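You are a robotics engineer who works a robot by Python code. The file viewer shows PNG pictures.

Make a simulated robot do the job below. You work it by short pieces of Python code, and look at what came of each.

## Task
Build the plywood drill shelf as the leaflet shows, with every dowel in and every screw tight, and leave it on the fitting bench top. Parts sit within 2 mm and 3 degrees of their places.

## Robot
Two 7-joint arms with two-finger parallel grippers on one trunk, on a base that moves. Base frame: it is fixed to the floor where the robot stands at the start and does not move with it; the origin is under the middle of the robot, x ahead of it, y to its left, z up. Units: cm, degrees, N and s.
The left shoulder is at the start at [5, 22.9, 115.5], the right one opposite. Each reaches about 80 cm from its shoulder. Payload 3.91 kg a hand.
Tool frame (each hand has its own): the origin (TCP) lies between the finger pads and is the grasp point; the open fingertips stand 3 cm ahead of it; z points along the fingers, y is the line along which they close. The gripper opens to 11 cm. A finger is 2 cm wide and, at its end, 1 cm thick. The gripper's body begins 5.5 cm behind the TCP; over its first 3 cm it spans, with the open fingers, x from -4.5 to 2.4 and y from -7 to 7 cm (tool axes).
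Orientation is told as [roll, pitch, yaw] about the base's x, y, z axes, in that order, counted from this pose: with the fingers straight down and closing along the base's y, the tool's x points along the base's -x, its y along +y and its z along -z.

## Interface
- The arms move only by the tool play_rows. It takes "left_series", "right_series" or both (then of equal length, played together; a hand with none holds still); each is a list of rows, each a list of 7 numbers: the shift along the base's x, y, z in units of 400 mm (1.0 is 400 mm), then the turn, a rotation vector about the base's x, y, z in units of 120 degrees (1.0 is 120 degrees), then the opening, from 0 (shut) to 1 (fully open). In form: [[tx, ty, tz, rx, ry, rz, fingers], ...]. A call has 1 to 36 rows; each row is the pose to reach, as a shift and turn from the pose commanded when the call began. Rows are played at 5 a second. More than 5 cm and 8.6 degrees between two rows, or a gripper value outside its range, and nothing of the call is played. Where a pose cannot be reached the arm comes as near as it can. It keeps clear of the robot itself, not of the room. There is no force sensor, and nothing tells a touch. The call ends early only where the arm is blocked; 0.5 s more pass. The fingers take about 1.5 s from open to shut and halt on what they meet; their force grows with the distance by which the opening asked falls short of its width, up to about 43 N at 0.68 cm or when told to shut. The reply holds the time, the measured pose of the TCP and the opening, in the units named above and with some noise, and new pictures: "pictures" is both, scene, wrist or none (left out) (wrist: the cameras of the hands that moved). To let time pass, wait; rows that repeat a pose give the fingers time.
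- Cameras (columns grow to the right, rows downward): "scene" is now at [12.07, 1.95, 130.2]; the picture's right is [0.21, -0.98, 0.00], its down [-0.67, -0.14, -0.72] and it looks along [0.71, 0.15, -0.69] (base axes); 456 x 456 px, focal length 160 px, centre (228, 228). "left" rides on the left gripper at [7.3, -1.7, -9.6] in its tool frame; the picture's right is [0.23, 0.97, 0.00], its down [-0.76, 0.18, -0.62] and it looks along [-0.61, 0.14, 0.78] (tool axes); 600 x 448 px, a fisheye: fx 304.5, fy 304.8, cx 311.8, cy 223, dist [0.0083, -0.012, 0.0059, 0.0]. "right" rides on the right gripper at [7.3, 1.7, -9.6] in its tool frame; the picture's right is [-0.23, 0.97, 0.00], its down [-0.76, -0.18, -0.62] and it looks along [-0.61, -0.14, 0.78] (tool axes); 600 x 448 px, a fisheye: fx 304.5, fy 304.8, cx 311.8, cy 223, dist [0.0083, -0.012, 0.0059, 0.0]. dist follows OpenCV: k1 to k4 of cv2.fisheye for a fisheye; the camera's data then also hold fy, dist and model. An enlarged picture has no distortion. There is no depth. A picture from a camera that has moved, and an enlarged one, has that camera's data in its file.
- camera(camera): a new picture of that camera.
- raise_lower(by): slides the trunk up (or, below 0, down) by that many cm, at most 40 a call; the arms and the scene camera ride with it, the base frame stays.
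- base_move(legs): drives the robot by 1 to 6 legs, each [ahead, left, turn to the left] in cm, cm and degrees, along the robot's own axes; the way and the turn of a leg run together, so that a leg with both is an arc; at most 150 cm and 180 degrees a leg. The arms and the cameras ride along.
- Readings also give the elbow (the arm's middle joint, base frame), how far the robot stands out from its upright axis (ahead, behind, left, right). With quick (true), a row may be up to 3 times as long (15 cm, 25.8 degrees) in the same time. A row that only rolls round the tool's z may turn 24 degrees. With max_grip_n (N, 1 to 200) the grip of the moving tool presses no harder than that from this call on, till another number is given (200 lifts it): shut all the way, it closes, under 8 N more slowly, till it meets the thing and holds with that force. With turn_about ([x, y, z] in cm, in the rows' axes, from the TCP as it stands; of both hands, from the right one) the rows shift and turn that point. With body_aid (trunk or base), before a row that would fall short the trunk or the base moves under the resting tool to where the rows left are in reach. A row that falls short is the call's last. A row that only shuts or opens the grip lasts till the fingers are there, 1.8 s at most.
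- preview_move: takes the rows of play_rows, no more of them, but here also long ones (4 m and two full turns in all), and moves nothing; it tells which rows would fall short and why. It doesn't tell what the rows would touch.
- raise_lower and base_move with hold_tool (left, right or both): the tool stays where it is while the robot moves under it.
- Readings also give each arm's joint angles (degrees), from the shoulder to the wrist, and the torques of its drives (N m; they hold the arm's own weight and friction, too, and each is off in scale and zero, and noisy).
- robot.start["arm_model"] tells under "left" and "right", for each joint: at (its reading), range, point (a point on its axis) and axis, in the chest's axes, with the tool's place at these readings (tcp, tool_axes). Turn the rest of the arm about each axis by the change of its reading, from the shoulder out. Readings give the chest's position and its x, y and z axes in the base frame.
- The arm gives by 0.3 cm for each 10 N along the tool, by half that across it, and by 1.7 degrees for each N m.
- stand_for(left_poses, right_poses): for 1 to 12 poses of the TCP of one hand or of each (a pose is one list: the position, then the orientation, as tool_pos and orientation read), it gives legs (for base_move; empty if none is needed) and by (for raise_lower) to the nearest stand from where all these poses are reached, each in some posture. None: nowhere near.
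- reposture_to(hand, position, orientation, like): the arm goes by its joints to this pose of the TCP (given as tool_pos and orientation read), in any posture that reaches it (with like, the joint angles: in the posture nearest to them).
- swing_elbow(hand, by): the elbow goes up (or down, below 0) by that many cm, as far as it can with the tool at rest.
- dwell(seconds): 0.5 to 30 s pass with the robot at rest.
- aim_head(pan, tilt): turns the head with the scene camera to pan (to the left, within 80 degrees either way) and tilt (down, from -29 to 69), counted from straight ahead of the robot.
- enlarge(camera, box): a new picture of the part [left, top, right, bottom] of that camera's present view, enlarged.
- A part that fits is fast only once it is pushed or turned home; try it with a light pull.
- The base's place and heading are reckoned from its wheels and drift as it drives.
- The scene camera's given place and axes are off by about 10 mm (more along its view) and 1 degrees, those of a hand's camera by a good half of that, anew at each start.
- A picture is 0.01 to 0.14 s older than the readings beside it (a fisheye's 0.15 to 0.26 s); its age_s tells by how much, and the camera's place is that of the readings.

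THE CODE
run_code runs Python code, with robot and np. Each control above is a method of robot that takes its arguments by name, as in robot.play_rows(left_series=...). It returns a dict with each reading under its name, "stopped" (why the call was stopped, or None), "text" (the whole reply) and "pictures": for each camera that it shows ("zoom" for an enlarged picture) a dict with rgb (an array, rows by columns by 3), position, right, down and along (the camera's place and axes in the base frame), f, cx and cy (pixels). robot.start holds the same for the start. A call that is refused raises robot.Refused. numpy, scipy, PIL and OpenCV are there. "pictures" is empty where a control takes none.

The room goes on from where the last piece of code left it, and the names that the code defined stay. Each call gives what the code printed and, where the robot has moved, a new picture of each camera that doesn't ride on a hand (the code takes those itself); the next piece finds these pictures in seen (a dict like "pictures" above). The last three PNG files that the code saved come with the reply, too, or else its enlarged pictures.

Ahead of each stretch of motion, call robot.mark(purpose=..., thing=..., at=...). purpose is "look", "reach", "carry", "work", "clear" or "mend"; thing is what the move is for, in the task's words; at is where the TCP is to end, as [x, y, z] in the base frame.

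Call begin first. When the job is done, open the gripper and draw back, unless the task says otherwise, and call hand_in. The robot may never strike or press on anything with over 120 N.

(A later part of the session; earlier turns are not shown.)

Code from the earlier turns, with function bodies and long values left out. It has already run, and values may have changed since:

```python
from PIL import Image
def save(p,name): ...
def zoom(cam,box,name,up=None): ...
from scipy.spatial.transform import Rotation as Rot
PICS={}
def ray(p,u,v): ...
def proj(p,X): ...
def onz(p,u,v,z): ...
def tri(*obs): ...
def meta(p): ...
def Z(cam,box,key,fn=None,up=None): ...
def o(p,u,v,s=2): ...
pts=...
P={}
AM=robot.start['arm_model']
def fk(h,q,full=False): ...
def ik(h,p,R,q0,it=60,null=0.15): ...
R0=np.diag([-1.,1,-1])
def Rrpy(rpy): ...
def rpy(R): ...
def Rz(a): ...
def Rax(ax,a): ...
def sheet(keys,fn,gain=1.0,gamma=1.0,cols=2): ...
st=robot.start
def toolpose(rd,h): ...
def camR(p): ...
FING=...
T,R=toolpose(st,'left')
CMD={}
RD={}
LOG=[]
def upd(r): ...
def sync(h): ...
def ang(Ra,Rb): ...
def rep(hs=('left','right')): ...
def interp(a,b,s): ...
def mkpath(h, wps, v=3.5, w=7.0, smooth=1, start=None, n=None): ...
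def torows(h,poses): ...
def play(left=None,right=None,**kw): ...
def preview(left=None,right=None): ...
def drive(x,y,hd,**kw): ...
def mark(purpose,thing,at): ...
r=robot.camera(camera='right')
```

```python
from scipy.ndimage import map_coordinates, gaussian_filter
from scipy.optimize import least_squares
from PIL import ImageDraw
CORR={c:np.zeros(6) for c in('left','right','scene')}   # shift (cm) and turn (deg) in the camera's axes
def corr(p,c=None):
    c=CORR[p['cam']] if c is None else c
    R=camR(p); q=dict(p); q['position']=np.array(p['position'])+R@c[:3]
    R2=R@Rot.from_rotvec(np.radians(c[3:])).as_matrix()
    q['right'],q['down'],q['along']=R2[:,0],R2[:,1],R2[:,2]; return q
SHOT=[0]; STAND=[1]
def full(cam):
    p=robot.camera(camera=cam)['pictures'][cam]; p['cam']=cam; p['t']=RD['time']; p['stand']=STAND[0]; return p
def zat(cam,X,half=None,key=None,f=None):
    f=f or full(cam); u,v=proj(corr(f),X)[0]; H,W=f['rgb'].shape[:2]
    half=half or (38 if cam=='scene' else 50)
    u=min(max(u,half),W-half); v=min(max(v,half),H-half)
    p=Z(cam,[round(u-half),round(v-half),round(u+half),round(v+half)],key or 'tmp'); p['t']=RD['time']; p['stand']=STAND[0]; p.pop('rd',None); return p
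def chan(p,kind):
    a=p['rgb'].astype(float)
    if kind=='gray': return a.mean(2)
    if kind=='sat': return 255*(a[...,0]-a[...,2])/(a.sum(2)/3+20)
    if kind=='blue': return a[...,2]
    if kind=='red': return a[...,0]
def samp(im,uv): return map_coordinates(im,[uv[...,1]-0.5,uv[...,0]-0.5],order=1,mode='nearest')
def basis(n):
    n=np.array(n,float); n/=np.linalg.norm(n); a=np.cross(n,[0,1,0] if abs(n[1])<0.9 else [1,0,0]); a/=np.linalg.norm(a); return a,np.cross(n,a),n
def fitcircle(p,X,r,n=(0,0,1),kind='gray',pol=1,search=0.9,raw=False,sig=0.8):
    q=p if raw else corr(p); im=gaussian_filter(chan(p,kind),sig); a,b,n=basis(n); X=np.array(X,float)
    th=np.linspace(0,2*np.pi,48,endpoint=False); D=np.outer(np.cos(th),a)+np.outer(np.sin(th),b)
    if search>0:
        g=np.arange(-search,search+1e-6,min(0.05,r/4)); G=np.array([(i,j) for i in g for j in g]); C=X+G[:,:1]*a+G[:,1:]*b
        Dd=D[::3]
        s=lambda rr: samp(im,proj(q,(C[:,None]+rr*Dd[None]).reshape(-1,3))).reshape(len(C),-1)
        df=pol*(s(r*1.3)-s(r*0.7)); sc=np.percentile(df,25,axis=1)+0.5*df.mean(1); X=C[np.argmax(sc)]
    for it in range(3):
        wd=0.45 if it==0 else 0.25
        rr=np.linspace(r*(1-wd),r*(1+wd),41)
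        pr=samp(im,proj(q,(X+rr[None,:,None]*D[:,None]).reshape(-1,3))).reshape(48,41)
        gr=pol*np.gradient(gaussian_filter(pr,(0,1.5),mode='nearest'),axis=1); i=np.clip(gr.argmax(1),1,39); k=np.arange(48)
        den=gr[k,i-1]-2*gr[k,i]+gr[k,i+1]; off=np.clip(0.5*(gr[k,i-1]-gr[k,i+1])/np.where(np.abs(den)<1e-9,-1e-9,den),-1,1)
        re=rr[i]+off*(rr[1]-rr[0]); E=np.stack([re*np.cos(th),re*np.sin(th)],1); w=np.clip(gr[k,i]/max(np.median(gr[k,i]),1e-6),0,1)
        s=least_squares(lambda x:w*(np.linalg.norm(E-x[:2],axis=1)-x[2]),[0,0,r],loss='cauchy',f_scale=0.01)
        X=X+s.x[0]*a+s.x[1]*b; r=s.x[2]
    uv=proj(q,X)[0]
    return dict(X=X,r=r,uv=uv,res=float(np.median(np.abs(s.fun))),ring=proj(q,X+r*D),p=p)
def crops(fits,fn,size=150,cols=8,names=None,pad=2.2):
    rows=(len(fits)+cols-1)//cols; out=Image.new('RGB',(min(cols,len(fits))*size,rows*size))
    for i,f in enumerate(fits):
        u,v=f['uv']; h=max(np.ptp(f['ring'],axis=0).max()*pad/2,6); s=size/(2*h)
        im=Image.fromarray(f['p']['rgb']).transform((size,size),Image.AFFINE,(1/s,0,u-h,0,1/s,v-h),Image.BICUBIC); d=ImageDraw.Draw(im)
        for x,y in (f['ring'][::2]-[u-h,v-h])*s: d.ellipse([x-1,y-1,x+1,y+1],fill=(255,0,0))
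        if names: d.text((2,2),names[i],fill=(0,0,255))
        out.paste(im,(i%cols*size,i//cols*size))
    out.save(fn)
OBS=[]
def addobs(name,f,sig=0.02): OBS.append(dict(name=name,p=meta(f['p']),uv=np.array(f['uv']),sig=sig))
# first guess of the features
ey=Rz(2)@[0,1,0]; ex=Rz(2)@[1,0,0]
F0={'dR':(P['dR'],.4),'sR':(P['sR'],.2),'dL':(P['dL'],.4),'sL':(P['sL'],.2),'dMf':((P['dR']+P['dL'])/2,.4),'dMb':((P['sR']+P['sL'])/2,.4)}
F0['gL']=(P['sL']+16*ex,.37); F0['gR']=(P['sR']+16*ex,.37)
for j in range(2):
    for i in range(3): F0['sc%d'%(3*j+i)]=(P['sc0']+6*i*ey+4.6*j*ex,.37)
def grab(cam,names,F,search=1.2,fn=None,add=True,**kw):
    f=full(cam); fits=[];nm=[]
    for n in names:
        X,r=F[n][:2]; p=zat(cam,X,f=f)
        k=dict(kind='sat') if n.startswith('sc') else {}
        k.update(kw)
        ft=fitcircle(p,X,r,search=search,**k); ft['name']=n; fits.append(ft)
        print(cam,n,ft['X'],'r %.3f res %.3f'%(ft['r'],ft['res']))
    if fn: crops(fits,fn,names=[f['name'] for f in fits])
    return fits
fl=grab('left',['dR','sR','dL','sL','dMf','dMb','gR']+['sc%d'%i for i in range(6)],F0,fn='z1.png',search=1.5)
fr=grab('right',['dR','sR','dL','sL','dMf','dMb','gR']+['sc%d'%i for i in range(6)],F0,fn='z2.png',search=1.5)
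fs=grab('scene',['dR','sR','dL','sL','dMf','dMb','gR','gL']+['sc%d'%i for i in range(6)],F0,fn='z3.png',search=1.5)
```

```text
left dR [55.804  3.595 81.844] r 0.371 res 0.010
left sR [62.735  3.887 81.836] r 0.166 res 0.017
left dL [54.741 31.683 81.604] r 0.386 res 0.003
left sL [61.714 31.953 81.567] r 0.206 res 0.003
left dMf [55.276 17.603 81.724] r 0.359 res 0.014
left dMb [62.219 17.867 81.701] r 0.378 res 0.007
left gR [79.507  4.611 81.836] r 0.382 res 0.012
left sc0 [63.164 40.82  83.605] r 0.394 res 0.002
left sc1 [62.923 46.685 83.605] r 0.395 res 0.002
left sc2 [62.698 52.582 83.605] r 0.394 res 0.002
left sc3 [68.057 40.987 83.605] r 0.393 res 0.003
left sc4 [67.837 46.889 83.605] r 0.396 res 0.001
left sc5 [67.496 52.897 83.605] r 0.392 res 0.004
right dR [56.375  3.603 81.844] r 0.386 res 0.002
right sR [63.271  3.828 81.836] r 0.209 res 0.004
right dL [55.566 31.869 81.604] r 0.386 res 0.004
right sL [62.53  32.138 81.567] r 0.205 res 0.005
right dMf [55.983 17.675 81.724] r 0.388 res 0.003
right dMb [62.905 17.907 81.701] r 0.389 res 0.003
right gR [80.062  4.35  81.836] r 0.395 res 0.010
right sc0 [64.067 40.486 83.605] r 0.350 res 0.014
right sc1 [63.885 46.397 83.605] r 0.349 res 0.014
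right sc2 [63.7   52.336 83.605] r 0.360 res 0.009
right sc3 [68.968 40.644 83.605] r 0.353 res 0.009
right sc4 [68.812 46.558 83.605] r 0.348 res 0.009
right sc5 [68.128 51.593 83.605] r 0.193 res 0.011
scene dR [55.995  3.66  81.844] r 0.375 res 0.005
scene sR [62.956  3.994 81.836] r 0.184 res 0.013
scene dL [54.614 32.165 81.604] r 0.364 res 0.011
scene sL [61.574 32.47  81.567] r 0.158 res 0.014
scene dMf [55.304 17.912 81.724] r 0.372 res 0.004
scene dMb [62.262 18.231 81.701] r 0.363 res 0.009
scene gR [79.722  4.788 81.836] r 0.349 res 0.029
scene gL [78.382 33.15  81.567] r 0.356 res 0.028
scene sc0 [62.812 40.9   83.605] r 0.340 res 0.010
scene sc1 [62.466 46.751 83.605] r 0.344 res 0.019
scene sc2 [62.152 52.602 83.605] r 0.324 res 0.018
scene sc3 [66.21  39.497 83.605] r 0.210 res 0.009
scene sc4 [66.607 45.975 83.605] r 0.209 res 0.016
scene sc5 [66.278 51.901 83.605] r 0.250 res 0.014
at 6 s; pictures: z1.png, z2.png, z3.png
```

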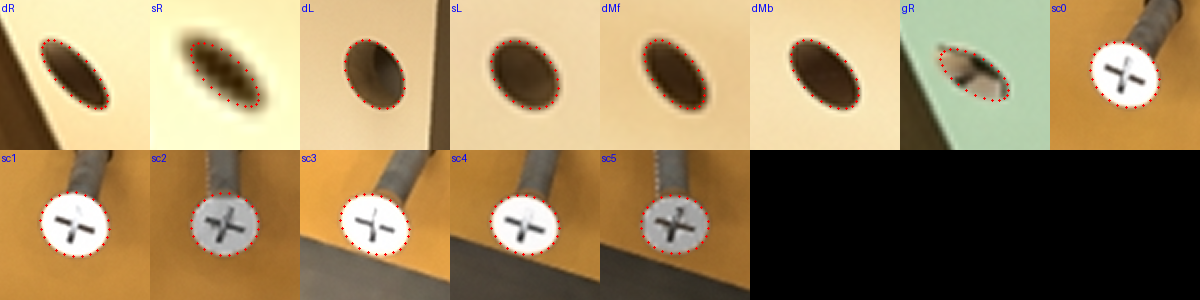

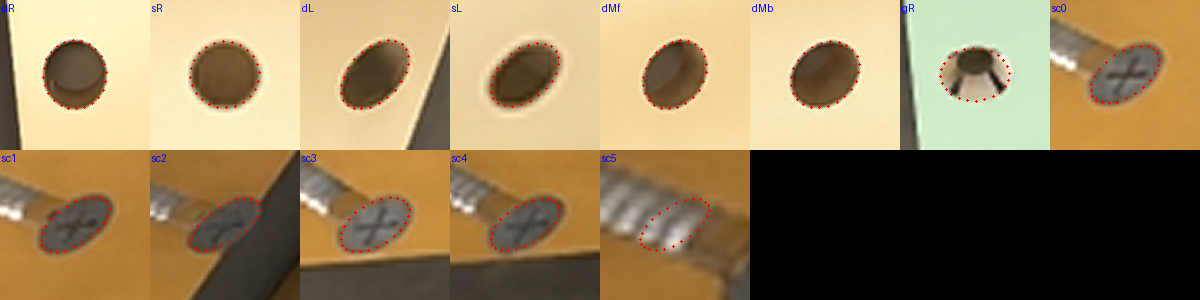

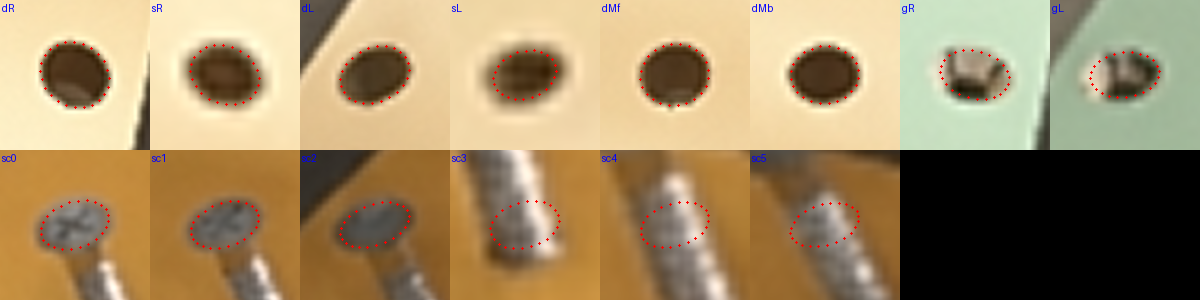

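```python
for fits,ok in ((fl,['dR','dL','sL','dMf','dMb']+['sc%d'%i for i in range(6)]),(fr,['dR','sR','dL','sL','dMf','dMb','gR','sc0','sc1','sc3','sc4']),(fs,['dR','sR','dL','sL','dMf','dMb','sc0','sc1'])):
    for f in fits:
        if f['name'] in ok: addobs(f['name'],f,0.02 if f['p']['cam']!='scene' else 0.035)
for k in PICS:
    if k[:2] in('S0','L0','R0','Lf','Rf'): PICS[k]['t']=0.0; PICS[k]['stand']=0; PICS[k].pop('rd',None)
def at_px(key,name,u,v,z,r,s=2,**kw):
    p=PICS[key]; X=onz(corr(p),u/s,v/s,z); f=fitcircle(p,X,r,search=0.15,**kw); f['name']=name; return f
f0=[]
for k,v in pts.items():
    if k in F0 and not k.startswith('sc'):
        for (p,u,vv) in v:
            f=fitcircle(p,onz(p,u,vv,81.7),F0[k][1],search=0.15); f['name']=k; f0.append(f)
f0.append(at_px('S0a','dMb',461,464,81.7,.4))
for n,(u,v) in zip(range(6),[(245,785),(515,825),(777,864),(222,949),(476,986),(728,1017)]): f0.append(at_px('L0a','sc%d'%n,u,v,83.6,.39,kind='sat'))
for n,(u,v) in zip([0,1,3,4],[(561,446),(684,423),(529,513),(645,493)]): f0.append(at_px('R0f','sc%d'%n,u,v,83.6,.37,s=1.5,kind='sat'))
crops(f0,'z1.png',names=[f['name']+f['p']['cam'][0] for f in f0])
for f in f0: addobs(f['name'],f,0.04)
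MOUNT={}
for h,sg in (('left',-1),('right',1)):
    v=np.array([7.3,1.7*sg,-9.6]); al=np.array([-0.6068,-0.1425*sg,0.782]); al/=np.linalg.norm(al)
    rt=np.cross(np.array([0,0,1.]),al); rt/=np.linalg.norm(rt); rt*=np.sign(rt[1]); MOUNT[h]=(v,np.stack([rt,np.cross(al,rt),al],1)); print(MOUNT[h][1].T)
FOBS=[]
for h in FING:
    for k,u,v,sx,sy in FING[h]: FOBS.append(dict(h=h,p=meta(PICS[k]),uv=np.array([u,v],float),sx=sx,sy=sy,w=11.0))
def incam(h,p,c=None):
    # the picture as seen in the tool frame
    q=dict(p); q['cam']=h; v,M=MOUNT[h]; q['position']=v; q['right'],q['down'],q['along']=M[:,0],M[:,1],M[:,2]; return corr(q,c)
PT={k:np.array(v[0],float) for k,v in F0.items()}
def BA(obs,ref,verbose=True,flat=[],dists=[]):
    names=sorted({o['name'] for o in obs}); stands=sorted({o['p']['stand'] for o in obs}-{ref})
    shots=sorted({(o['p']['cam'],o['p']['t']) for o in obs}); cams=['left','right','scene']
    x0=np.r_[np.concatenate([CORR[c] for c in cams]),[1,3,0.07],np.zeros(3*len(stands)),np.zeros(6*len(shots)),np.concatenate([PT[n] for n in names])]
    i1=21; i2=i1+3*len(stands); i3=i2+6*len(shots)
    pre=[(cams.index(o['p']['cam']),camR(o['p']),np.array(o['p']['position']),shots.index((o['p']['cam'],o['p']['t'])),names.index(o['name']),stands.index(o['p']['stand']) if o['p']['stand']!=ref else -1) for o in obs]
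    ci=np.array([a[0] for a in pre]); RR=np.array([a[1] for a in pre]); PP=np.array([a[2] for a in pre]); si=np.array([a[3] for a in pre]); ni=np.array([a[4] for a in pre]); sti=np.array([a[5] for a in pre])
    dd=np.array([camR(o['p']).T@ray(o['p'],*o['uv'])[1] for o in obs]); sg=np.array([o['sig'] for o in obs])
    fd=[(cams.index(o['h']),camR(o['p']).T@ray(o['p'],*o['uv'])[1],o) for o in FOBS]
    def res(x,parts=False):
        C=x[:18].reshape(3,6); St=np.vstack([x[i1:i2].reshape(-1,3),np.zeros(3)]); Sh=x[i2:i3].reshape(-1,6); X=x[i3:].reshape(-1,3)
        Xs=X[ni]; s=St[sti]; Xs=Rot.from_rotvec(np.outer(np.radians(s[:,2]),[0,0,1])).apply(Xs-[60,10,0])+[60,10,0]+np.c_[s[:,:2],np.zeros(len(s))]
        o_=PP+np.einsum('nij,nj->ni',RR,C[ci,:3])+Sh[si,:3]
        d=np.einsum('nij,nj->ni',RR,Rot.from_rotvec(np.radians(C[ci,3:]+Sh[si,3:])).apply(dd))
        e=np.cross(d,Xs-o_)
        fe=[]
        for c,dv,o in fd:
            v,M=MOUNT[o['h']]; oo=v+M@C[c,:3]; dv=M@Rot.from_rotvec(np.radians(C[c,3:])).apply(dv)
            fe.append(np.cross(dv,np.array([o['sx']*x[18],o['sy']*(o['w']/2+x[20]),x[19]])-oo))
        if parts: return e,np.array(fe)
        ex_=[(X[names.index(a)][2]-X[names.index(b)][2])/0.01 for g in flat for a,b in zip(g[:-1],g[1:]) if a in names and b in names]
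        ex_+=[(np.linalg.norm(X[names.index(a)]-X[names.index(b)])-dist)/0.01 for a,b,dist in dists]
        pri=np.r_[(C/np.array([[.4]*3+[.5]*3,[.4]*3+[.5]*3,[.8]*3+[.9]*3])).ravel(),(x[18:21]-[1,3,0.07])/[0.1,0.15,0.1],(St[:-1]/[1,1,1]).ravel(),(Sh/[.05,.05,.05,.04,.04,.04]).ravel()]
        return np.r_[(e/sg[:,None]).ravel(),np.ravel(fe)/0.02,pri,ex_]
    s=least_squares(res,x0,loss='soft_l1',f_scale=2.5); x=s.x
    cov=np.sqrt(np.diag(np.linalg.pinv(s.jac.T@s.jac)))
    for i,c in enumerate(cams):
        CORR[c]=x[6*i:6*i+6]
        if verbose: print(c,CORR[c],'+-',cov[6*i:6*i+6])
    for i,n in enumerate(names): PT[n]=x[i3+3*i:i3+3*i+3]
    e,fe=res(x,True)
    if verbose:
        print('finger',x[18:21],cov[18:21],'stands',stands,x[i1:i2],'rms',np.sqrt((e**2).sum(1).mean()),'finger rms',np.sqrt((fe**2).sum(1).mean()))
        print('worst',[(obs[i]['name'],obs[i]['p']['cam'],obs[i]['p']['t'],round(float(np.linalg.norm(e[i])),3)) for i in np.argsort(-np.linalg.norm(e,axis=1))[:5]])
    return dict(zip(shots,x[i2:i3].reshape(-1,6)))
FLAT=[['dR','sR','dL','sL','dMf','dMb','gR'],['sc%d'%i for i in range(6)]]
sh=BA(OBS,1,flat=FLAT)
for k in PT: print(k,PT[k])
print(np.linalg.norm(PT['dR']-PT['dL']),np.linalg.norm(PT['dR']-PT['sR']),np.linalg.norm(PT['sc0']-PT['sc2']))
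```

```text
[[ 0.229  0.974 -0.   ]
 [-0.761  0.179 -0.623]
 [-0.607  0.142  0.782]]
[[-0.229  0.974 -0.   ]
 [-0.761 -0.179 -0.623]
 [-0.607 -0.142  0.782]]
left [-0.175  0.123  0.42  -0.114 -0.092 -0.044] +- [0.031 0.09  0.201 0.138 0.105 0.064]
right [-0.336  0.107 -0.007  0.29   0.088 -0.558] +- [0.029 0.091 0.205 0.143 0.093 0.068]
scene [0.616 0.827 0.383 0.663 0.178 0.556] +- [0.199 0.263 0.2   0.22  0.174 0.098]
finger [1.001 2.949 0.163] [0.016 0.139 0.081] stands [0] [ 0.101 -0.003 -0.146] rms 0.008865793826956299 finger rms 0.012053303354545946
worst [('sc0', 'right', 0.0, 0.024), ('sc1', 'right', 0.0, 0.021), ('sc3', 'right', 0.0, 0.02), ('sL', 'left', 0.0, 0.02), ('sc4', 'right', 0.0, 0.017)]
dR [56.366  3.153 81.268]
sR [63.354  3.437 81.268]
dL [55.237 31.615 81.267]
sL [62.219 31.89  81.266]
dMf [55.807 17.388 81.265]
dMb [62.788 17.661 81.265]
gL [78.083 32.712 81.567]
gR [80.319  4.11  81.265]
sc0 [63.886 40.716 82.845]
sc1 [63.638 46.68  82.847]
sc2 [63.409 52.659 82.846]
sc3 [68.854 40.892 82.846]
sc4 [68.635 46.878 82.845]
sc5 [68.288 52.981 82.845]
28.485071035032295 6.993110455625217 11.95329705514902
at 6 s; pictures: z1.png
```

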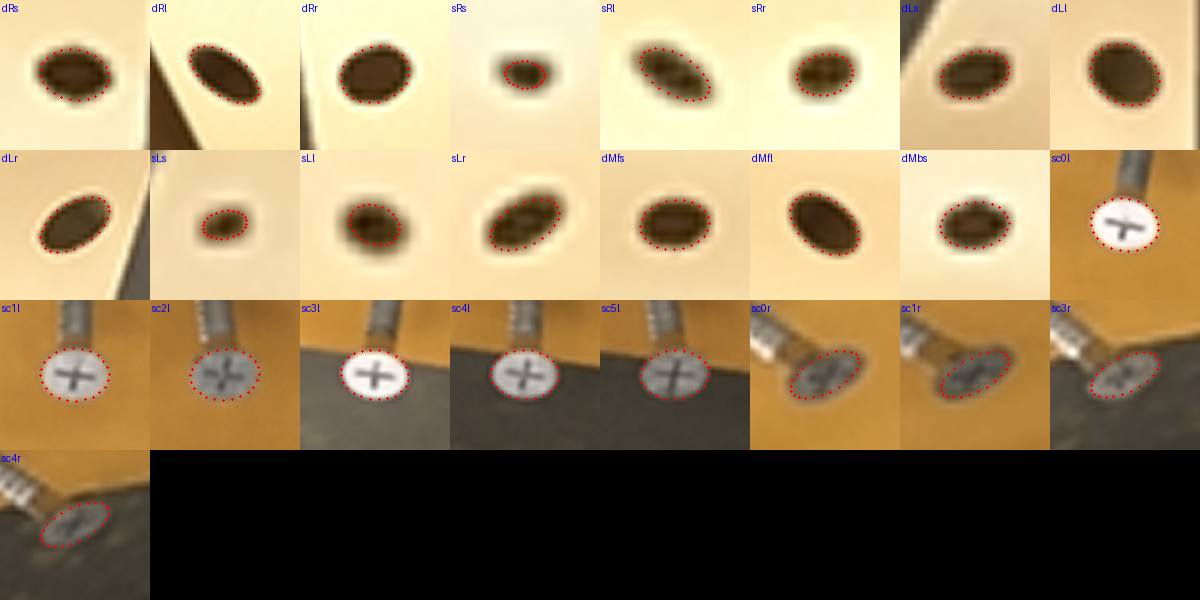

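```python
def ZZ(cam,box,key,fn=None,up=None):
    p=Z(cam,box,key,fn,up); p['t']=RD['time']; p['stand']=STAND[0]; p.pop('rd',None); return p
ZZ('right',[260,20,380,140],'R1a','z1.png',2)
ZZ('scene',[215,270,290,345],'S1c','z2.png',2)
ZZ('left',[130,0,280,150],'L1a','z3.png',2)
```

```text
at 6 s; pictures: z1.png, z2.png, z3.png
```

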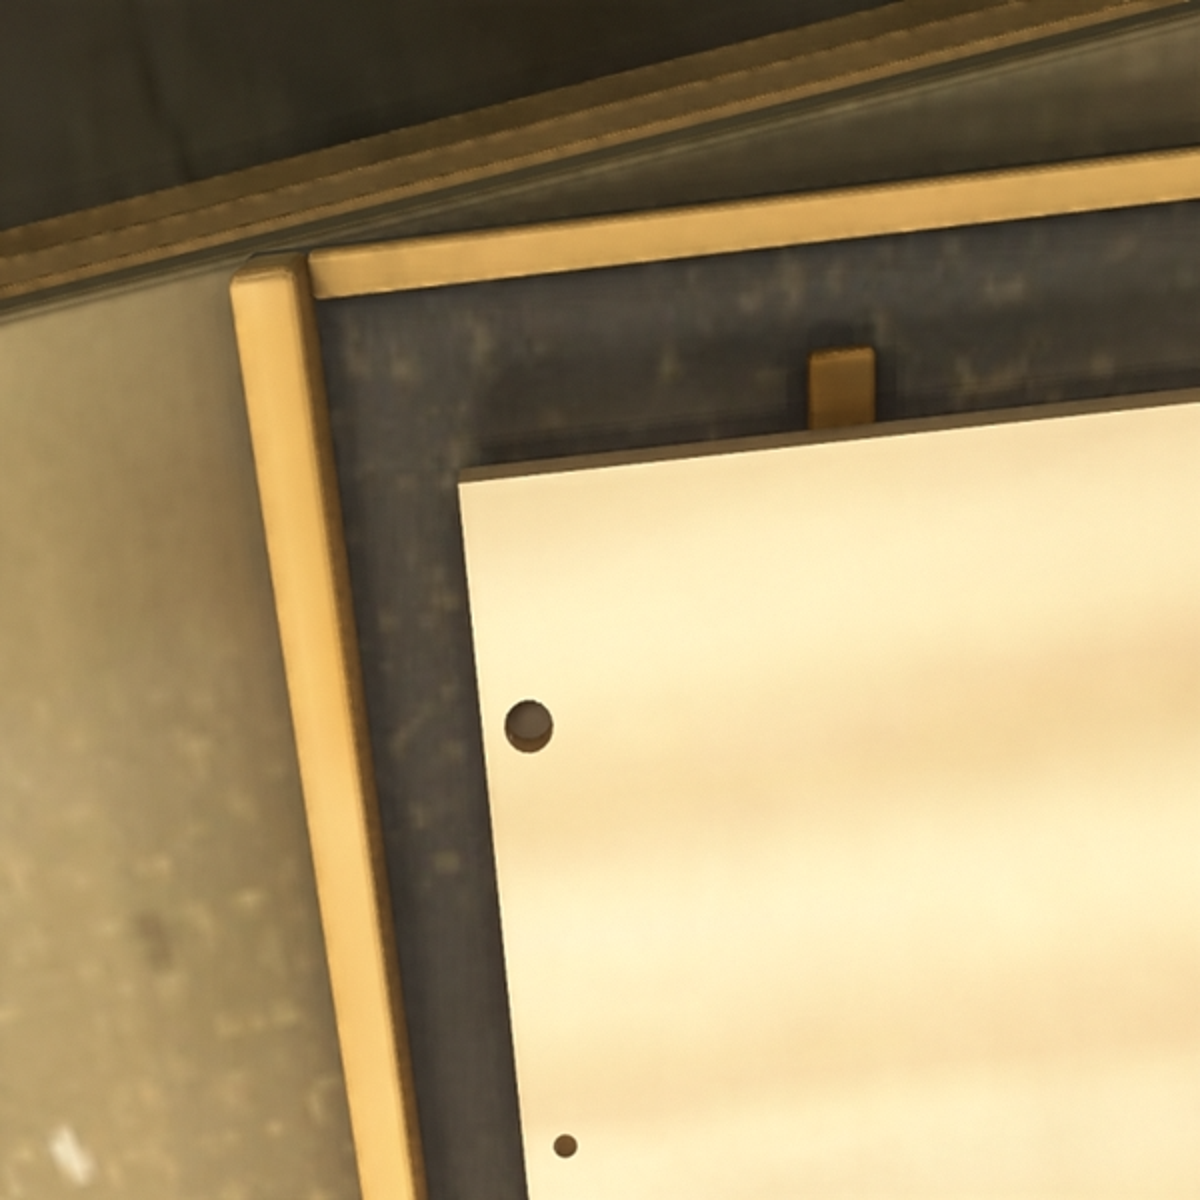

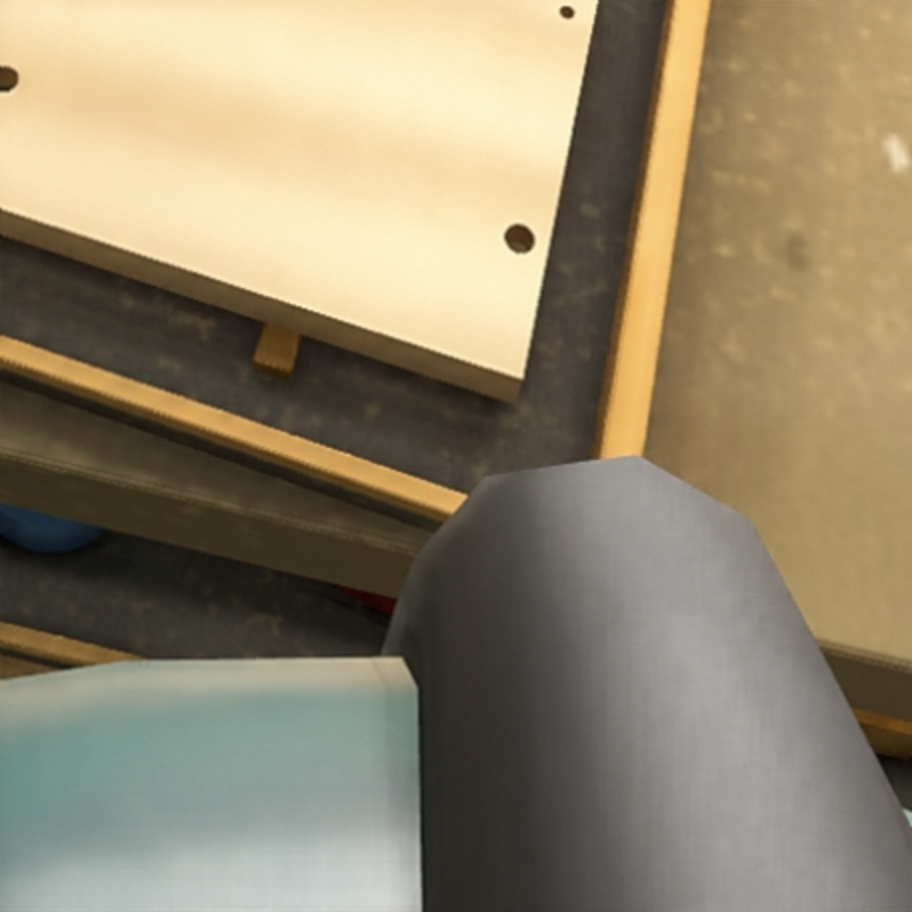

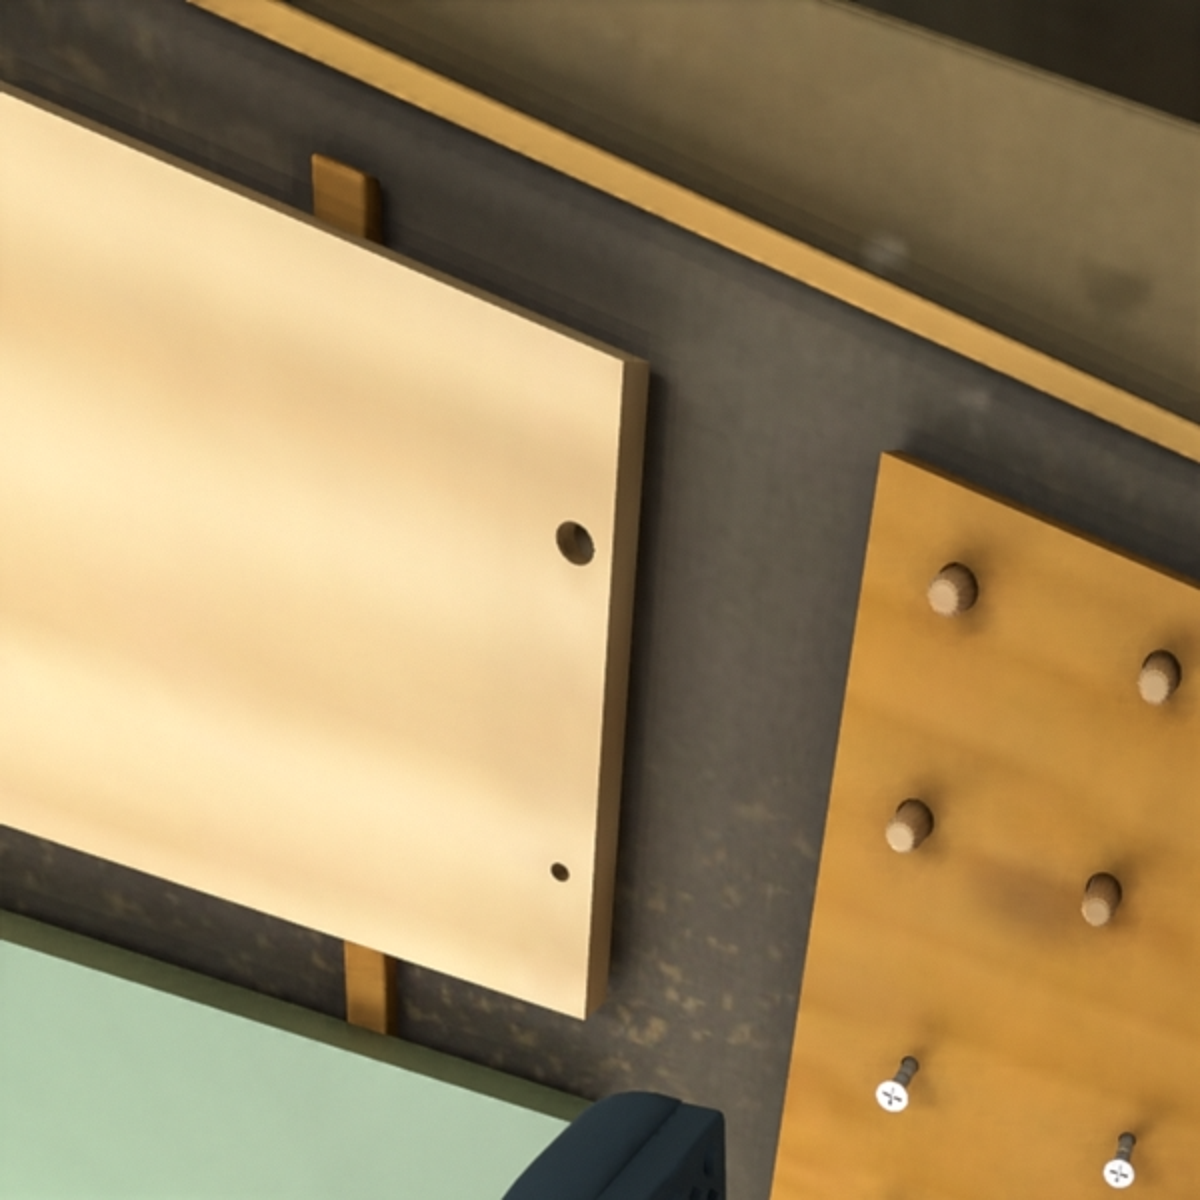

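```python
def sc(p):   # corrected picture, stand 0 moved to the frame of stand 1
    q=corr(p)
    if p.get('stand')==0:
        R=Rz(0.146); q['position']=R@(q['position']-[60.101,9.997,0])+[60,10,0]
        for k in('right','down','along'): q[k]=R@q[k]
    return q
def T3(*ob): return tri(*[(sc(PICS[k]),u/s,v/s) for k,u,v,s in ob])
G={}
for n,ob in {
'cFL':[('L1a',624,361,2),('S0a',50,597,2),('R0a',1020,233,2),('L0b',1133,421,2)],
'cFLb':[('L1a',649,361,2),('S0a',56,619,2),('R0a',987,216,2),('L0b',1141,405,2)],
'cBL':[('L1a',585,1019,2),('S0a',167,382,2),('L0b',1129,747,2)],
'cFR':[('R1a',459,484,2),('S0a',783,684,2),('R0a',81,438,2),('S1c',523,381,2)],
'cFRb':[('R1a',462,467,2),('S0a',779,708,2),('R0a',76,417,2),('S1c',517,404,2)],
'battenL':[('L1a',313,157,2),('L0b',945,345,2),('R0a',778,232,2)],
'rimtop':[('R1a',232,288,2),('S0a',857,745,2),('L0b',-5,115,2)][:2],
'rimtopin':[('R1a',294,278,2),('S0a',834,745,2)],
'lip':[('R1a',316,298,2),('S0a',826,768,2),('L0b',67,130,2)],
'spotbench':[('R1a',70,1155,2),('S1c',896,153,2),('L0b',88,476,2),('R0c',935,538,1.8)],
'blkFR':[('L1a',882,453,2),('S0b',568,662,2),('L0a',171,168,2),('R0f',550,226,1.5)],
'blkFRb':[('S0b',577,693,2),('L0a',183,136,2),('R0f',527,217,1.5)],
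'dw0':[('L1a',946,600,2),('S0b',520,578,2),('L0a',258,316,2),('R0f',613,264,1.5)],
'dw0h':[('L1a',957,586,2),('S0b',530,613,2),('L0a',266,273,2),('R0f',584,253,1.5)],
'dw4':[('L1a',901,836,2),('S0b',590,478,2),('L0a',231,536,2),('R0f',574,352,1.5)],
'dw1':[('L1a',1155,687,2),('S0b',386,562,2),('L0a',501,359,2),('R0f',726,240,1.5)],
'p1d':[('S0c',252,286,2),('R0f',829,732,1.5),('S1b',228,83,1)],
'p1s':[('S0c',451,299,2),('R0f',682,751,1.5),('S1b',305,94,1)],
'p2d':[('S0c',329,215,2),('R0f',777,788,1.5),('S1b',264,56,1)],
'p3d':[('S0c',399,150,2),('R0f',730,835,1.5),('S1b',296,32,1)],
'p1TL':[('S0c',145,288,2),('S1b',210,80,1)],
'p1TR':[('S0c',545,318,2),('S1b',338,106,1)],
'p1BR':[('S0c',627,676,2),('S1b',361,219,1)],
'p1rail':[('S0c',596,495,2),('S1b',354,163,1)],
'railL':[('S0a',319,131,2),('S1a',185,41,1)],
'railR':[('S0a',816,172,2),('S1a',404,85,1)],
'red':[('S0e',297,264,2),('S1rack',557,134,2)],
'yel':[('S0e',555,266,2),('S1rack',845,161,2)],
'rackFL':[('L0d',278,302,1.5),('S1rack',100,574,2)],
'rackBL':[('L0d',388,383,1.5),('S1rack',27,467,2)],
'rackTF':[('L0d',105,413,1.5),('S1rack',210,450,2)],
'rackTB':[('L0d',233,494,1.5),('S1rack',130,346,2)],
'rackhole':[('L0d',57,452,1.5),('S1rack',313,415,2)],
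}.items():
    G[n],e=T3(*ob); print(n,G[n],e)
PICS['R1'].update(cam='right',stand=1,t=RD['time'])
print('leafTL',T3(('S1rack',246,434,2),('R1',102,312,1)))
p=sc(PICS['R1a'])
for n,(u,v,z) in {'rim inner bottom':(372,800,79.2),'rim inner top':(358,800,82),'board edge':(490,800,81.27)}.items(): print(n,onz(p,u/2,v/2,z))
```

```text
cFL [51.752 32.215 81.143] [0.043, 0.104, 0.085, 0.113]
cFLb [51.739 32.203 79.766] [0.029, 0.053, 0.034, 0.081]
cBL [65.696 32.774 81.203] [0.037, 0.022, 0.054]
cFR [52.876  2.258 81.301] [0.038, 0.082, 0.063, 0.035]
cFRb [52.851  2.274 79.895] [0.024, 0.055, 0.085, 0.025]
battenL [51.046 25.737 79.676] [0.052, 0.08, 0.101]
rimtop [50.233 -0.803 81.708] [0.012, 0.012]
rimtopin [50.175  0.056 81.564] [0.044, 0.044]
lip [50.599  0.199 79.525] [0.03, 0.061, 0.036]
spotbench [64.239 -6.212 78.14 ] [0.011, 0.033, 0.044, 0.039]
blkFR [51.264 37.189 80.589] [0.014, 0.083, 0.046, 0.054]
blkFRb [51.249 37.239 79.138] [0.043, 0.061, 0.025]
dw0 [53.014 39.31  82.304] [0.019, 0.084, 0.03, 0.059]
dw0h [52.926 39.266 80.79 ] [0.023, 0.049, 0.09, 0.067]
dw4 [57.952 39.472 82.298] [0.01, 0.107, 0.046, 0.076]
dw1 [52.8   43.941 82.373] [0.028, 0.071, 0.03, 0.065]
p1d [76.241 50.262 94.448] [0.265, 0.644, 0.891]
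p1s [78.564 44.689 93.32 ] [0.103, 0.086, 0.188]
p2d [81.886 50.691 94.263] [0.243, 0.543, 0.767]
p3d [87.603 51.157 94.021] [0.209, 0.461, 0.668]
p1TL [77.868 55.306 93.036] [0.046, 0.046]
p1TR [78.174 41.137 93.13 ] [0.013, 0.013]
p1BR [78.178 41.388 79.257] [0.035, 0.035]
p1rail [78.426 40.971 86.528] [0.037, 0.037]
railL [88.342 32.943 81.587] [0.116, 0.116]
railR [90.545  4.732 80.885] [0.051, 0.051]
red [107.551 -46.28   97.569] [0.067, 0.067]
yel [108.176 -54.3    97.827] [0.051, 0.051]
rackFL [102.87  -41.882  78.216] [0.027, 0.027]
rackBL [109.662 -40.735  78.242] [0.011, 0.011]
rackTF [102.783 -41.784  85.14 ] [0.021, 0.021]
rackTB [109.648 -40.863  85.141] [0.019, 0.019]
rackhole [106.959 -46.407  85.165] [0.068, 0.068]
leafTL (array([ 72.999, -23.314, 104.539]), [0.339, 0.339])
rim inner bottom [57.841  0.355 79.2  ]
rim inner top [57.146  0.356 82.   ]
board edge [57.44   2.458 81.27 ]
at 6 s; pictures: none, as the robot has not moved
```

```python
def boardframe():
    c=np.mean([PT[k] for k in('dR','sR','dL','sL','dMf','dMb')],0); d=PT['dL']-PT['dR']+PT['sL']-PT['sR']
    return c,np.degrees(np.arctan2(-d[0],d[1]))
BC,BY=boardframe(); print(BC,BY)
TILT=9
def endgrip(c,yaw,gap,dz=-1.2):
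    # c: middle of the board's top face; each hand's outer finger tip at one end face
    out={}
    for h,s in (('left',1),('right',-1)):
        R=Rz(yaw)@Rax([1,0,0],-s*TILT)@R0
        tip=np.array(c)+Rz(yaw)@np.array([0,s*(15+gap),dz])
        out[h]=[tip-R@np.array([0,s*5.5,3]),R,1.0]
    return out
PLACE=np.array([68.6,-9.6,79.7]); 
seq=[endgrip(BC+[0,0,4],BY,.35),endgrip(BC,BY,.35),endgrip(BC+[0,0,5],BY,-.35)]
for s in np.linspace(0,1,7)[1:]: seq.append(endgrip(BC+[0,0,5]+s*(PLACE-BC)*[1,1,0],BY+90*s,-.35))
seq.append(endgrip(PLACE,BY+90,-.35))
print(preview([s['left'] for s in seq],[s['right'] for s in seq]))
def tochest(p,R,base=None,cz=None):
    x,y,hd=base or RD['robot x, y, heading']; Rc=Rz(hd); return Rc.T@(np.array(p)-[x,y,cz or RD['chest position'][2]]),Rc.T@R
def simpath(h,poses,q=None,base=None,cz=None,null=0.03,pr=True):
    q=np.array(RD[h+'_joint angles'] if q is None else q,float); x,y,hd=base or RD['robot x, y, heading']; out=[]
    for p,R,*_ in poses:
        q,e,a=ik(h,*tochest(p,R,base,cz),q,null=null); el=Rz(hd)@fk(h,q,True)[2][3]+[x,y,cz or RD['chest position'][2]]; out.append((q,e,a,el))
        if pr: print(h,np.round(p,1),q.round(0),'e %.2f %.1f'%(e,a),'elbow',el.round(0))
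    return out
for h in('left','right'): simpath(h,[s[h] for s in seq])
```

```text
[59.295 17.524 81.267] 2.277652789271503
left hand would fall short: row 5, 6, 7, 8, 9, 10 (row 5: joint 1, 2 at its end (1 is at the shoulder); short by 3.1 cm and 9.0 degrees; another posture of the arm reaches the last pose; with body_aid the robot looks for a place from which the rows are in reach)
right hand would fall short: row 7, 8, 9, 10 (row 7: joint 7 at its end (1 is at the shoulder); short by 2.5 cm and 10.0 degrees; another posture of the arm reaches the last pose; with body_aid the robot looks for a place from which the rows are in reach)
left [58.9 27.9 87.9] [-64. 140.  37. 107. 111. -46.  41.] e 0.00 0.0 elbow [ 40.  46. 125.]
left [58.9 27.9 83.9] [-66. 146.  31. 104. 113. -37.  39.] e 0.51 0.6 elbow [ 43.  44. 125.]
left [58.9 27.2 88.9] [-63. 140.  38. 108. 111. -47.  42.] e 0.00 0.0 elbow [ 40.  46. 125.]
left [58.  22.3 88.9] [-64. 145.  41. 113. 103. -44.  71.] e 0.00 0.0 elbow [ 42.  44. 126.]
left [57.2 16.7 88.9] [-66. 147.  49. 116.  93. -47. 102.] e 2.88 4.3 elbow [ 43.  43. 125.]
left [56.8 10.5 88.9] [-66. 147.  56. 117.  87. -51. 131.] e 8.92 13.1 elbow [ 43.  43. 125.]
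left [56.9  3.9 88.9] [-66. 147.  62. 116.  83. -56. 157.] e 15.83 23.0 elbow [ 43.  43. 126.]
left [57.6 -2.9 88.9] [-66. 147.  68. 114.  82. -63. 172.] e 23.81 25.7 elbow [ 43.  43. 126.]
left [ 58.9 -10.   88.9] [-66. 147.  72. 110.  83. -71. 172.] e 32.53 19.2 elbow [ 43.  43. 126.]
left [ 58.9 -10.   82.3] [-66. 147.  70. 111.  76. -72. 172.] e 37.04 22.3 elbow [ 43.  43. 126.]
right [59.7  7.1 87.9] [  81.   20.  -95.  102. -100.   74.  -90.] e 0.00 0.0 elbow [ 59. -26. 110.]
right [59.7  7.1 83.9] [  78.   19. -100.   99. -103.   70.  -91.] e 0.00 0.0 elbow [ 59. -25. 109.]
right [59.7  7.8 88.9] [ 84.  19. -98. 101. -97.  73. -90.] e 0.00 0.0 elbow [ 59. -25. 112.]
right [63.7  3.8 88.9] [  85.   25.  -97.   97.  -92.   73. -116.] e 0.00 0.0 elbow [ 59. -28. 112.]
right [67.6  0.3 88.9] [  84.   28.  -96.   91.  -88.   76. -141.] e 0.00 0.0 elbow [ 58. -30. 112.]
right [71.1 -2.6 88.9] [  83.   29.  -94.   82.  -86.   80. -165.] e 0.00 0.0 elbow [ 58. -30. 112.]
right [74.1 -5.1 88.9] [  80.   28.  -88.   74.  -89.   86. -172.] e 0.01 15.8 elbow [ 58. -30. 110.]
right [76.5 -7.2 88.9] [  80.   27.  -87.   66.  -90.   89. -172.] e 0.02 36.8 elbow [ 58. -29. 111.]
right [78.3 -9.2 88.9] [  81.   26.  -89.   60.  -90.   90. -172.] e 0.04 56.3 elbow [ 58. -28. 111.]
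right [78.3 -9.2 82.3] [  76.   23.  -93.   55.  -90.   83. -172.] e 0.04 59.3 elbow [ 58. -27. 108.]
at 6 s; pictures: scene
```

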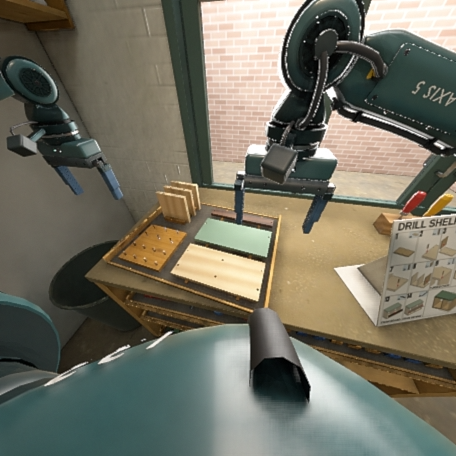

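```python
rng=np.random.default_rng(0)
def segdist(p,a,b):
    t=np.clip(np.dot(p-a,b-a)/np.dot(b-a,b-a),0,1); return np.linalg.norm(a+t*(b-a)-p)
LEAF=np.array([[60.8,-29.8,78.2],[73,-23.3,104.5],[93,-60.5,104.5],[80.6,-67,78.2]])
LEAFP=np.array([LEAF[0]+(LEAF[1]-LEAF[0])*a+(LEAF[3]-LEAF[0])*b for a in np.linspace(0,1,10) for b in np.linspace(0,1,14)])
def joints(h,q,base=None,cz=None):
    x,y,hd=base or RD['robot x, y, heading']; T,R,pts,_=fk(h,q,True); W=lambda v: Rz(hd)@v+[x,y,cz or RD['chest position'][2]]
    return W(pts[1]),W(pts[3]),W(pts[5]),W(T)
def leafclear(h,q,base=None,cz=None):
    s,e,w,t=joints(h,q,base,cz); A=np.vstack([np.linspace(s,e,8),np.linspace(e,w,12),np.linspace(w,(w+t)/2,4)])
    return np.linalg.norm(A[:,None]-LEAFP[None],axis=2).min()
def margin(h,q): rg=np.array(AM[h]['range']); return np.minimum(q-rg[:,0],rg[:,1]-q).min()
def sols(h,p,R,base=None,cz=None,n=60,pr=True):
    rg=np.array(AM[h]['range']); out=[]
    for i in range(n):
        q,e,a=ik(h,*tochest(p,R,base,cz),rg[:,0]+rng.random(7)*(rg[:,1]-rg[:,0]),null=0,it=40)
        if e<0.05 and a<0.2 and all(np.abs(q-o).max()>12 for o in out): out.append(q)
    out.sort(key=lambda q:(np.sign(q[5]),q[0]))
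    if pr:
        for q in out: print(q.round(0),'margin %.0f'%margin(h,q),'elbow',joints(h,q,base,cz)[1].round(0),'leaf %.0f'%leafclear(h,q,base,cz))
    return out
def flip(g): return [g[0],g[1]@Rz(180),g[2]]
for nm,s in(('pick',seq[1]),('place',seq[-1])):
    print(nm,'left'); sols('left',*s['left'][:2]); print(nm,'right flipped'); sols('right',*flip(s['right'])[:2])
```

```text
pick left
[-66. 147.  29. 104. 115. -35.  38.] margin 0 elbow [ 43.  44. 125.] leaf 56
[  28.   32.  -28.  104.   52. -107.   30.] margin 8 elbow [32. 42. 93.] leaf 56
[ 51.  49. -63. 104.  72. -86.  41.] margin 29 elbow [ 34.  48. 103.] leaf 56
[ 62.  52. -78. 104.  78. -78.  44.] margin 37 elbow [ 35.  49. 106.] leaf 56
[ 102.   45. -131.  104.   98.  -50.   45.] margin 16 elbow [ 40.  48. 119.] leaf 56
[ 110.   39. -143.  104.  107.  -42.   42.] margin 4 elbow [ 42.  46. 123.] leaf 56
[  25.   25.  -20.  104. -136.  114. -156.] margin 1 elbow [32. 38. 91.] leaf 56
[  40.   44.  -48.  104. -115.   94. -142.] margin 21 elbow [33. 47. 99.] leaf 56
[  49.   49.  -61.  104. -109.   87. -139.] margin 28 elbow [ 34.  48. 102.] leaf 56
[ 110.   38. -143.  104.  -73.   41. -138.] margin 4 elbow [ 42.  46. 123.] leaf 56
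pick right flipped
[  35.    6.  -48.   99.   37. -108. -115.] margin 7 elbow [ 47. -20.  91.] leaf 19
[  47.   15.  -63.   99.   52.  -98. -104.] margin 17 elbow [ 52. -24.  96.] leaf 15
[ 69.  20. -89.  99.  70. -78. -94.] margin 37 elbow [ 57. -26. 105.] leaf 14
[  84.   18. -107.   99.   81.  -63.  -89.] margin 40 elbow [ 59. -24. 112.] leaf 15
[  97.   13. -122.   99.   92.  -50.  -89.] margin 25 elbow [ 59. -22. 118.] leaf 18
[ 110.    1. -139.   99.  111.  -32.  -94.] margin 8 elbow [ 58. -16. 125.] leaf 24
[  43.   13.  -58.   99. -132.  101.   73.] margin 14 elbow [ 51. -23.  94.] leaf 16
[  76.   20.  -97.   99. -105.   72.   89.] margin 43 elbow [ 58. -25. 108.] leaf 14
[  87.   17. -110.   99.  -97.   61.   91.] margin 37 elbow [ 59. -24. 113.] leaf 16
[ 104.    8. -131.   99.  -80.   41.   90.] margin 16 elbow [ 59. -19. 122.] leaf 21
[ 114.   -4. -145.   99.  -57.   26.   79.] margin 2 elbow [ 56. -13. 127.] leaf 26
place left
[  38.  -19.  -63.   76.   19. -104.  151.] margin 4 elbow [41. 15. 94.] leaf 19
[ 63. -13. -89.  76.  54. -89. 172.] margin 0 elbow [ 49.  19. 102.] leaf 19
[  36.  -20.  -61.   76. -164.  104.  -31.] margin 0 elbow [40. 14. 93.] leaf 19
[  59.  -13.  -85.   76. -131.   92.  -11.] margin 10 elbow [ 48.  19. 100.] leaf 19
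[  78.  -15. -105.   76. -108.   75.   -2.] margin 8 elbow [ 51.  19. 109.] leaf 19
[  90.  -20. -118.   76.  -92.   62.    1.] margin 3 elbow [ 51.  16. 115.] leaf 19
place right flipped
[  50.  -13.   18.   54.  -22. -110.   91.] margin 5 elbow [ 52. -11.  97.] leaf 14
[  54.  -20.   35.   54.  -41. -105.   83.] margin 3 elbow [51. -8. 99.] leaf 15
[  54.   13.  -38.   54.   42. -105.  119.] margin 10 elbow [ 55. -23.  99.] leaf 9
[  97.   11. -147.   54.  141.  -62.  118.] margin 0 elbow [ 59. -21. 118.] leaf 10
[ 49. -10.  12.  54. 164. 111. -87.] margin 0 elbow [ 52. -13.  97.] leaf 14
[  49.    3.  -15.   54. -164.  111.  -72.] margin 0 elbow [ 53. -19.  97.] leaf 11
[  53.   12.  -34.   54. -143.  106.  -63.] margin 9 elbow [ 54. -22.  98.] leaf 9
[  58.   17.  -50.   54. -127.  101.  -57.] margin 14 elbow [ 56. -25. 101.] leaf 8
[  70.   22.  -78.   54. -102.   89.  -52.] margin 26 elbow [ 57. -27. 106.] leaf 7
[  92.   17. -129.   54.  -58.   68.  -56.] margin 18 elbow [ 59. -24. 115.] leaf 8
[ 97. -19. 147.  54.  44.  63. -98.] margin 0 elbow [ 56.  -8. 118.] leaf 15
at 6 s; pictures: none, as the robot has not moved
```

```python
LEAN=12
def endgrip(c,yaw,gap,dz=-1.05,lean=None):
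    out={}; lean=LEAN if lean is None else lean
    for h,s in (('left',1),('right',-1)):
        R=Rz(yaw)@Rax([0,1,0],lean)@Rax([1,0,0],-s*TILT)@R0@Rz(180)
        tip=np.array(c)+Rz(yaw)@np.array([0,s*(15+gap),dz])
        out[h]=[tip-R@np.array([0,-s*5.5,3]),R,1.0]
    return out
def carryseq(n=7):
    seq=[endgrip(BC+[0,0,15],BY,.35),endgrip(BC,BY,.35),endgrip(BC+[0,0,4],BY,-.35)]
    for s in np.linspace(0,1,n)[1:]: seq.append(endgrip(BC+[0,0,4]+s*(PLACE-BC)*[1,1,0],BY+90*s,-.35))
    seq.append(endgrip(PLACE,BY+90,-.35)); return seq
PLACE=np.array([68.2,-9.6,79.7]); seq=carryseq()
print(seq[1]['left'][1][:,2],seq[1]['right'][1][:,2])
oL=simpath('left',[s['left'] for s in seq],q=[80,45,-95,100,85,-75,-135])
oR=simpath('right',[s['right'] for s in seq],q=[95,15,-100,100,-90,75,90])
print([round(leafclear('right',o[0])) for o in oR])
for a,b in zip(oL,oR):
    A=joints('left',a[0]);B=joints('right',b[0])
    pa=np.vstack([np.linspace(A[i],A[i+1],10) for i in range(3)]);pb=np.vstack([np.linspace(B[i],B[i+1],10) for i in range(3)])
    print(round(np.linalg.norm(pa[:,None]-pb[None],axis=2).min(),1),end=' ')
```

```text
[-0.199 -0.164 -0.966] [-0.211  0.148 -0.966]
left [59.7 27.9 99. ] [  88.   48.  -84.   98.  104.  -97. -135.] e 0.00 0.0 elbow [ 39.  49. 115.]
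left [59.7 27.9 84. ] [  70.   46.  -86.   92.   90.  -84. -141.] e 0.00 0.0 elbow [ 39.  48. 108.]
left [59.7 27.2 88. ] [  72.   46.  -82.   95.   92.  -89. -138.] e 0.00 0.0 elbow [ 39.  48. 109.]
left [58.7 22.5 88. ] [  70.   44.  -81.  102.   90.  -85. -115.] e 0.00 0.0 elbow [ 40.  47. 108.]
left [57.8 17.1 88. ] [ 69.  40. -82. 107.  86. -81. -91.] e 0.00 0.0 elbow [ 41.  46. 107.]
left [57.2 11.1 88. ] [ 69.  33. -83. 109.  80. -79. -66.] e 0.00 0.0 elbow [ 44.  43. 106.]
left [57.   4.7 88. ] [ 70.  22. -85. 108.  73. -78. -42.] e 0.00 0.0 elbow [ 47.  38. 105.]
left [57.4 -2.2 88. ] [ 71.  10. -87. 102.  67. -79. -20.] e 0.00 0.0 elbow [ 49.  32. 105.]
left [58.5 -9.2 88. ] [ 71.  -4. -89.  90.  63. -80.  -2.] e 0.00 0.0 elbow [ 50.  24. 106.]
left [58.5 -9.2 82.4] [ 65.  -4. -92.  86.  57. -76.  -4.] e 0.00 0.0 elbow [ 49.  24. 102.]
right [60.5  7.2 99. ] [ 96.  20. -94.  94. -71.  80.  81.] e 0.00 0.0 elbow [ 59. -25. 118.]
right [60.5  7.2 84. ] [  80.   18. -101.   89.  -86.   70.   77.] e 0.00 0.0 elbow [ 59. -24. 110.]
right [60.5  7.9 88. ] [ 83.  18. -98.  91. -83.  73.  79.] e 0.00 0.0 elbow [ 59. -24. 112.]
right [64.4  4.  88. ] [ 83.  20. -97.  84. -80.  79.  55.] e 0.00 0.0 elbow [ 59. -26. 112.]
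right [68.1  0.7 88. ] [ 84.  21. -98.  76. -79.  84.  32.] e 0.00 0.0 elbow [ 59. -26. 112.]
right [71.4 -2.  88. ] [ 85.  20. -99.  68. -80.  88.  11.] e 0.00 0.0 elbow [ 59. -25. 112.]
right [74.2 -4.4 88. ] [  85.   18. -100.   61.  -81.   91.   -9.] e 0.00 0.0 elbow [ 59. -24. 113.]
right [76.3 -6.4 88. ] [  86.   17. -101.   57.  -84.   92.  -28.] e 0.00 0.0 elbow [ 59. -24. 113.]
right [77.8 -8.4 88. ] [  86.   18. -103.   56.  -87.   91.  -44.] e 0.00 0.0 elbow [ 59. -24. 113.]
right [77.8 -8.4 82.4] [  80.   16. -102.   50.  -90.   87.  -46.] e 0.00 0.0 elbow [ 59. -23. 110.]
[19, 14, 15, 14, 13, 12, 11, 11, 10, 9]
20.8 20.8 19.4 19.4 19.4 19.4 19.4 19.4 17.2 16.9
at 6 s; pictures: none, as the robot has not moved
```

```python
def repost(h,p,R,like):
    r=upd(robot.reposture_to(hand=h,position=[float(x) for x in p],orientation=[float(x) for x in rpy(R)],like=[float(x) for x in like]))
    if r['stopped']: print(r['text']); sync(h)
    else: CMD[h]=[np.array(p,float),R,CMD[h][2]]
    return r
g=endgrip(BC+[0,0,15],BY,.35)
mark('reach','base board',g['left'][0])
r=repost('left',g['left'][0],g['left'][1],[90,48,-88,98,104,-95,-135]); print(r['text'])
a=CMD['right']; mid=[(a[0]+g['right'][0])/2+[0,0,1],Rz(-84)@Rax([0,1,0],0)@R0,1]
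pR=mkpath('right',[mid,g['right']],w=8.2)
print(len(pR),preview(right=pR))
```

```text
time: 10.0
left_tool_pos: [59.71, 27.85, 98.94]
left_orientation: [8.9, -12.3, -177.9]
left_width: 11.01
left_joint angles: [86.5, 47.8, -82.4, 97.0, 103.2, -98.2, -135.7]
left_joint torques: [11.71, 0.92, 6.5, 0.15, 0.25, -0.1, -0.03]
left_elbow: [39.39, 48.39, 114.22]
right_tool_pos: [54.78, 3.75, 111.89]
right_orientation: [0.0, 0.0, 9.4]
right_width: 10.98
right_joint angles: [102.4, 18.8, -74.4, 106.7, -72.6, 104.9, -88.2]
right_joint torques: [10.58, 0.89, 8.29, -0.58, 0.06, 0.14, 0.02]
right_elbow: [58.73, -25.17, 122.34]
trunk travel left (down, up): [-37.5, 12.8]
robot x, y, heading: [19.81, 0.18, 9.4]
stands out: [56.6, 29.5, 51.1, 37.0]
chest position: [19.66, -0.07, 115.66]
chest axes: [[0.9862, 0.1653, -0.0003], [-0.1653, 0.9862, 0.0002], [0.0003, -0.0001, 1.0]]
head pan, tilt: [12.0, 43.5]
25 every row is in reach
at 10 s; pictures: scene
```

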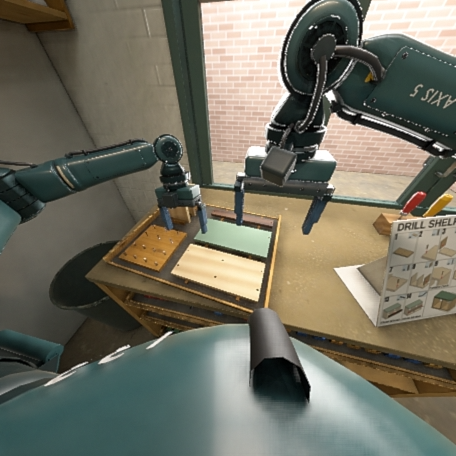

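```python
mark('reach','base board',g['right'][0])
r=play(right=pR); rep()
PICS['L2']=full('left'); PICS['R2']=full('right'); sheet(['L2','R2'],'z1.png')
for h,k in(('left','L2'),('right','R2')):
    v,M=MOUNT[h]; Rt=camR(PICS[k])@M.T; print(h,'cam-derived minus cmd',PICS[k]['position']-Rt@v-CMD[h][0],np.degrees(Rot.from_matrix(Rt@CMD[h][1].T).as_rotvec()))
```

```text
t 15.4 stopped None base [19.81, 0.18, 9.4] chest z 115.5
left [59.51 27.93 99.02] [9.0, -12.3, -177.7] w 11.01 err [-0.17 -0.    0.06] [-0.01  0.3   0.02] 
    q [88.8, 48.1, -85.1, 97.1, 104.6, -96.9, -135.8] elbow [39.13, 48.7, 115.33]
right [60.48  7.27 99.02] [-8.6, -12.2, -178.0] w 10.98 err [-0.02  0.09  0.06] [-0.4   0.19 -0.19] 
    q [100.8, 18.5, -100.2, 93.5, -66.5, 76.4, 79.4] elbow [58.92, -24.6, 120.81]
left cam-derived minus cmd [-0.139  0.061 -0.003] [-0.026  0.309  0.023]
right cam-derived minus cmd [-0.074  0.188 -0.085] [-0.353  0.096 -0.137]
at 15 s; pictures: scene, z1.png
```

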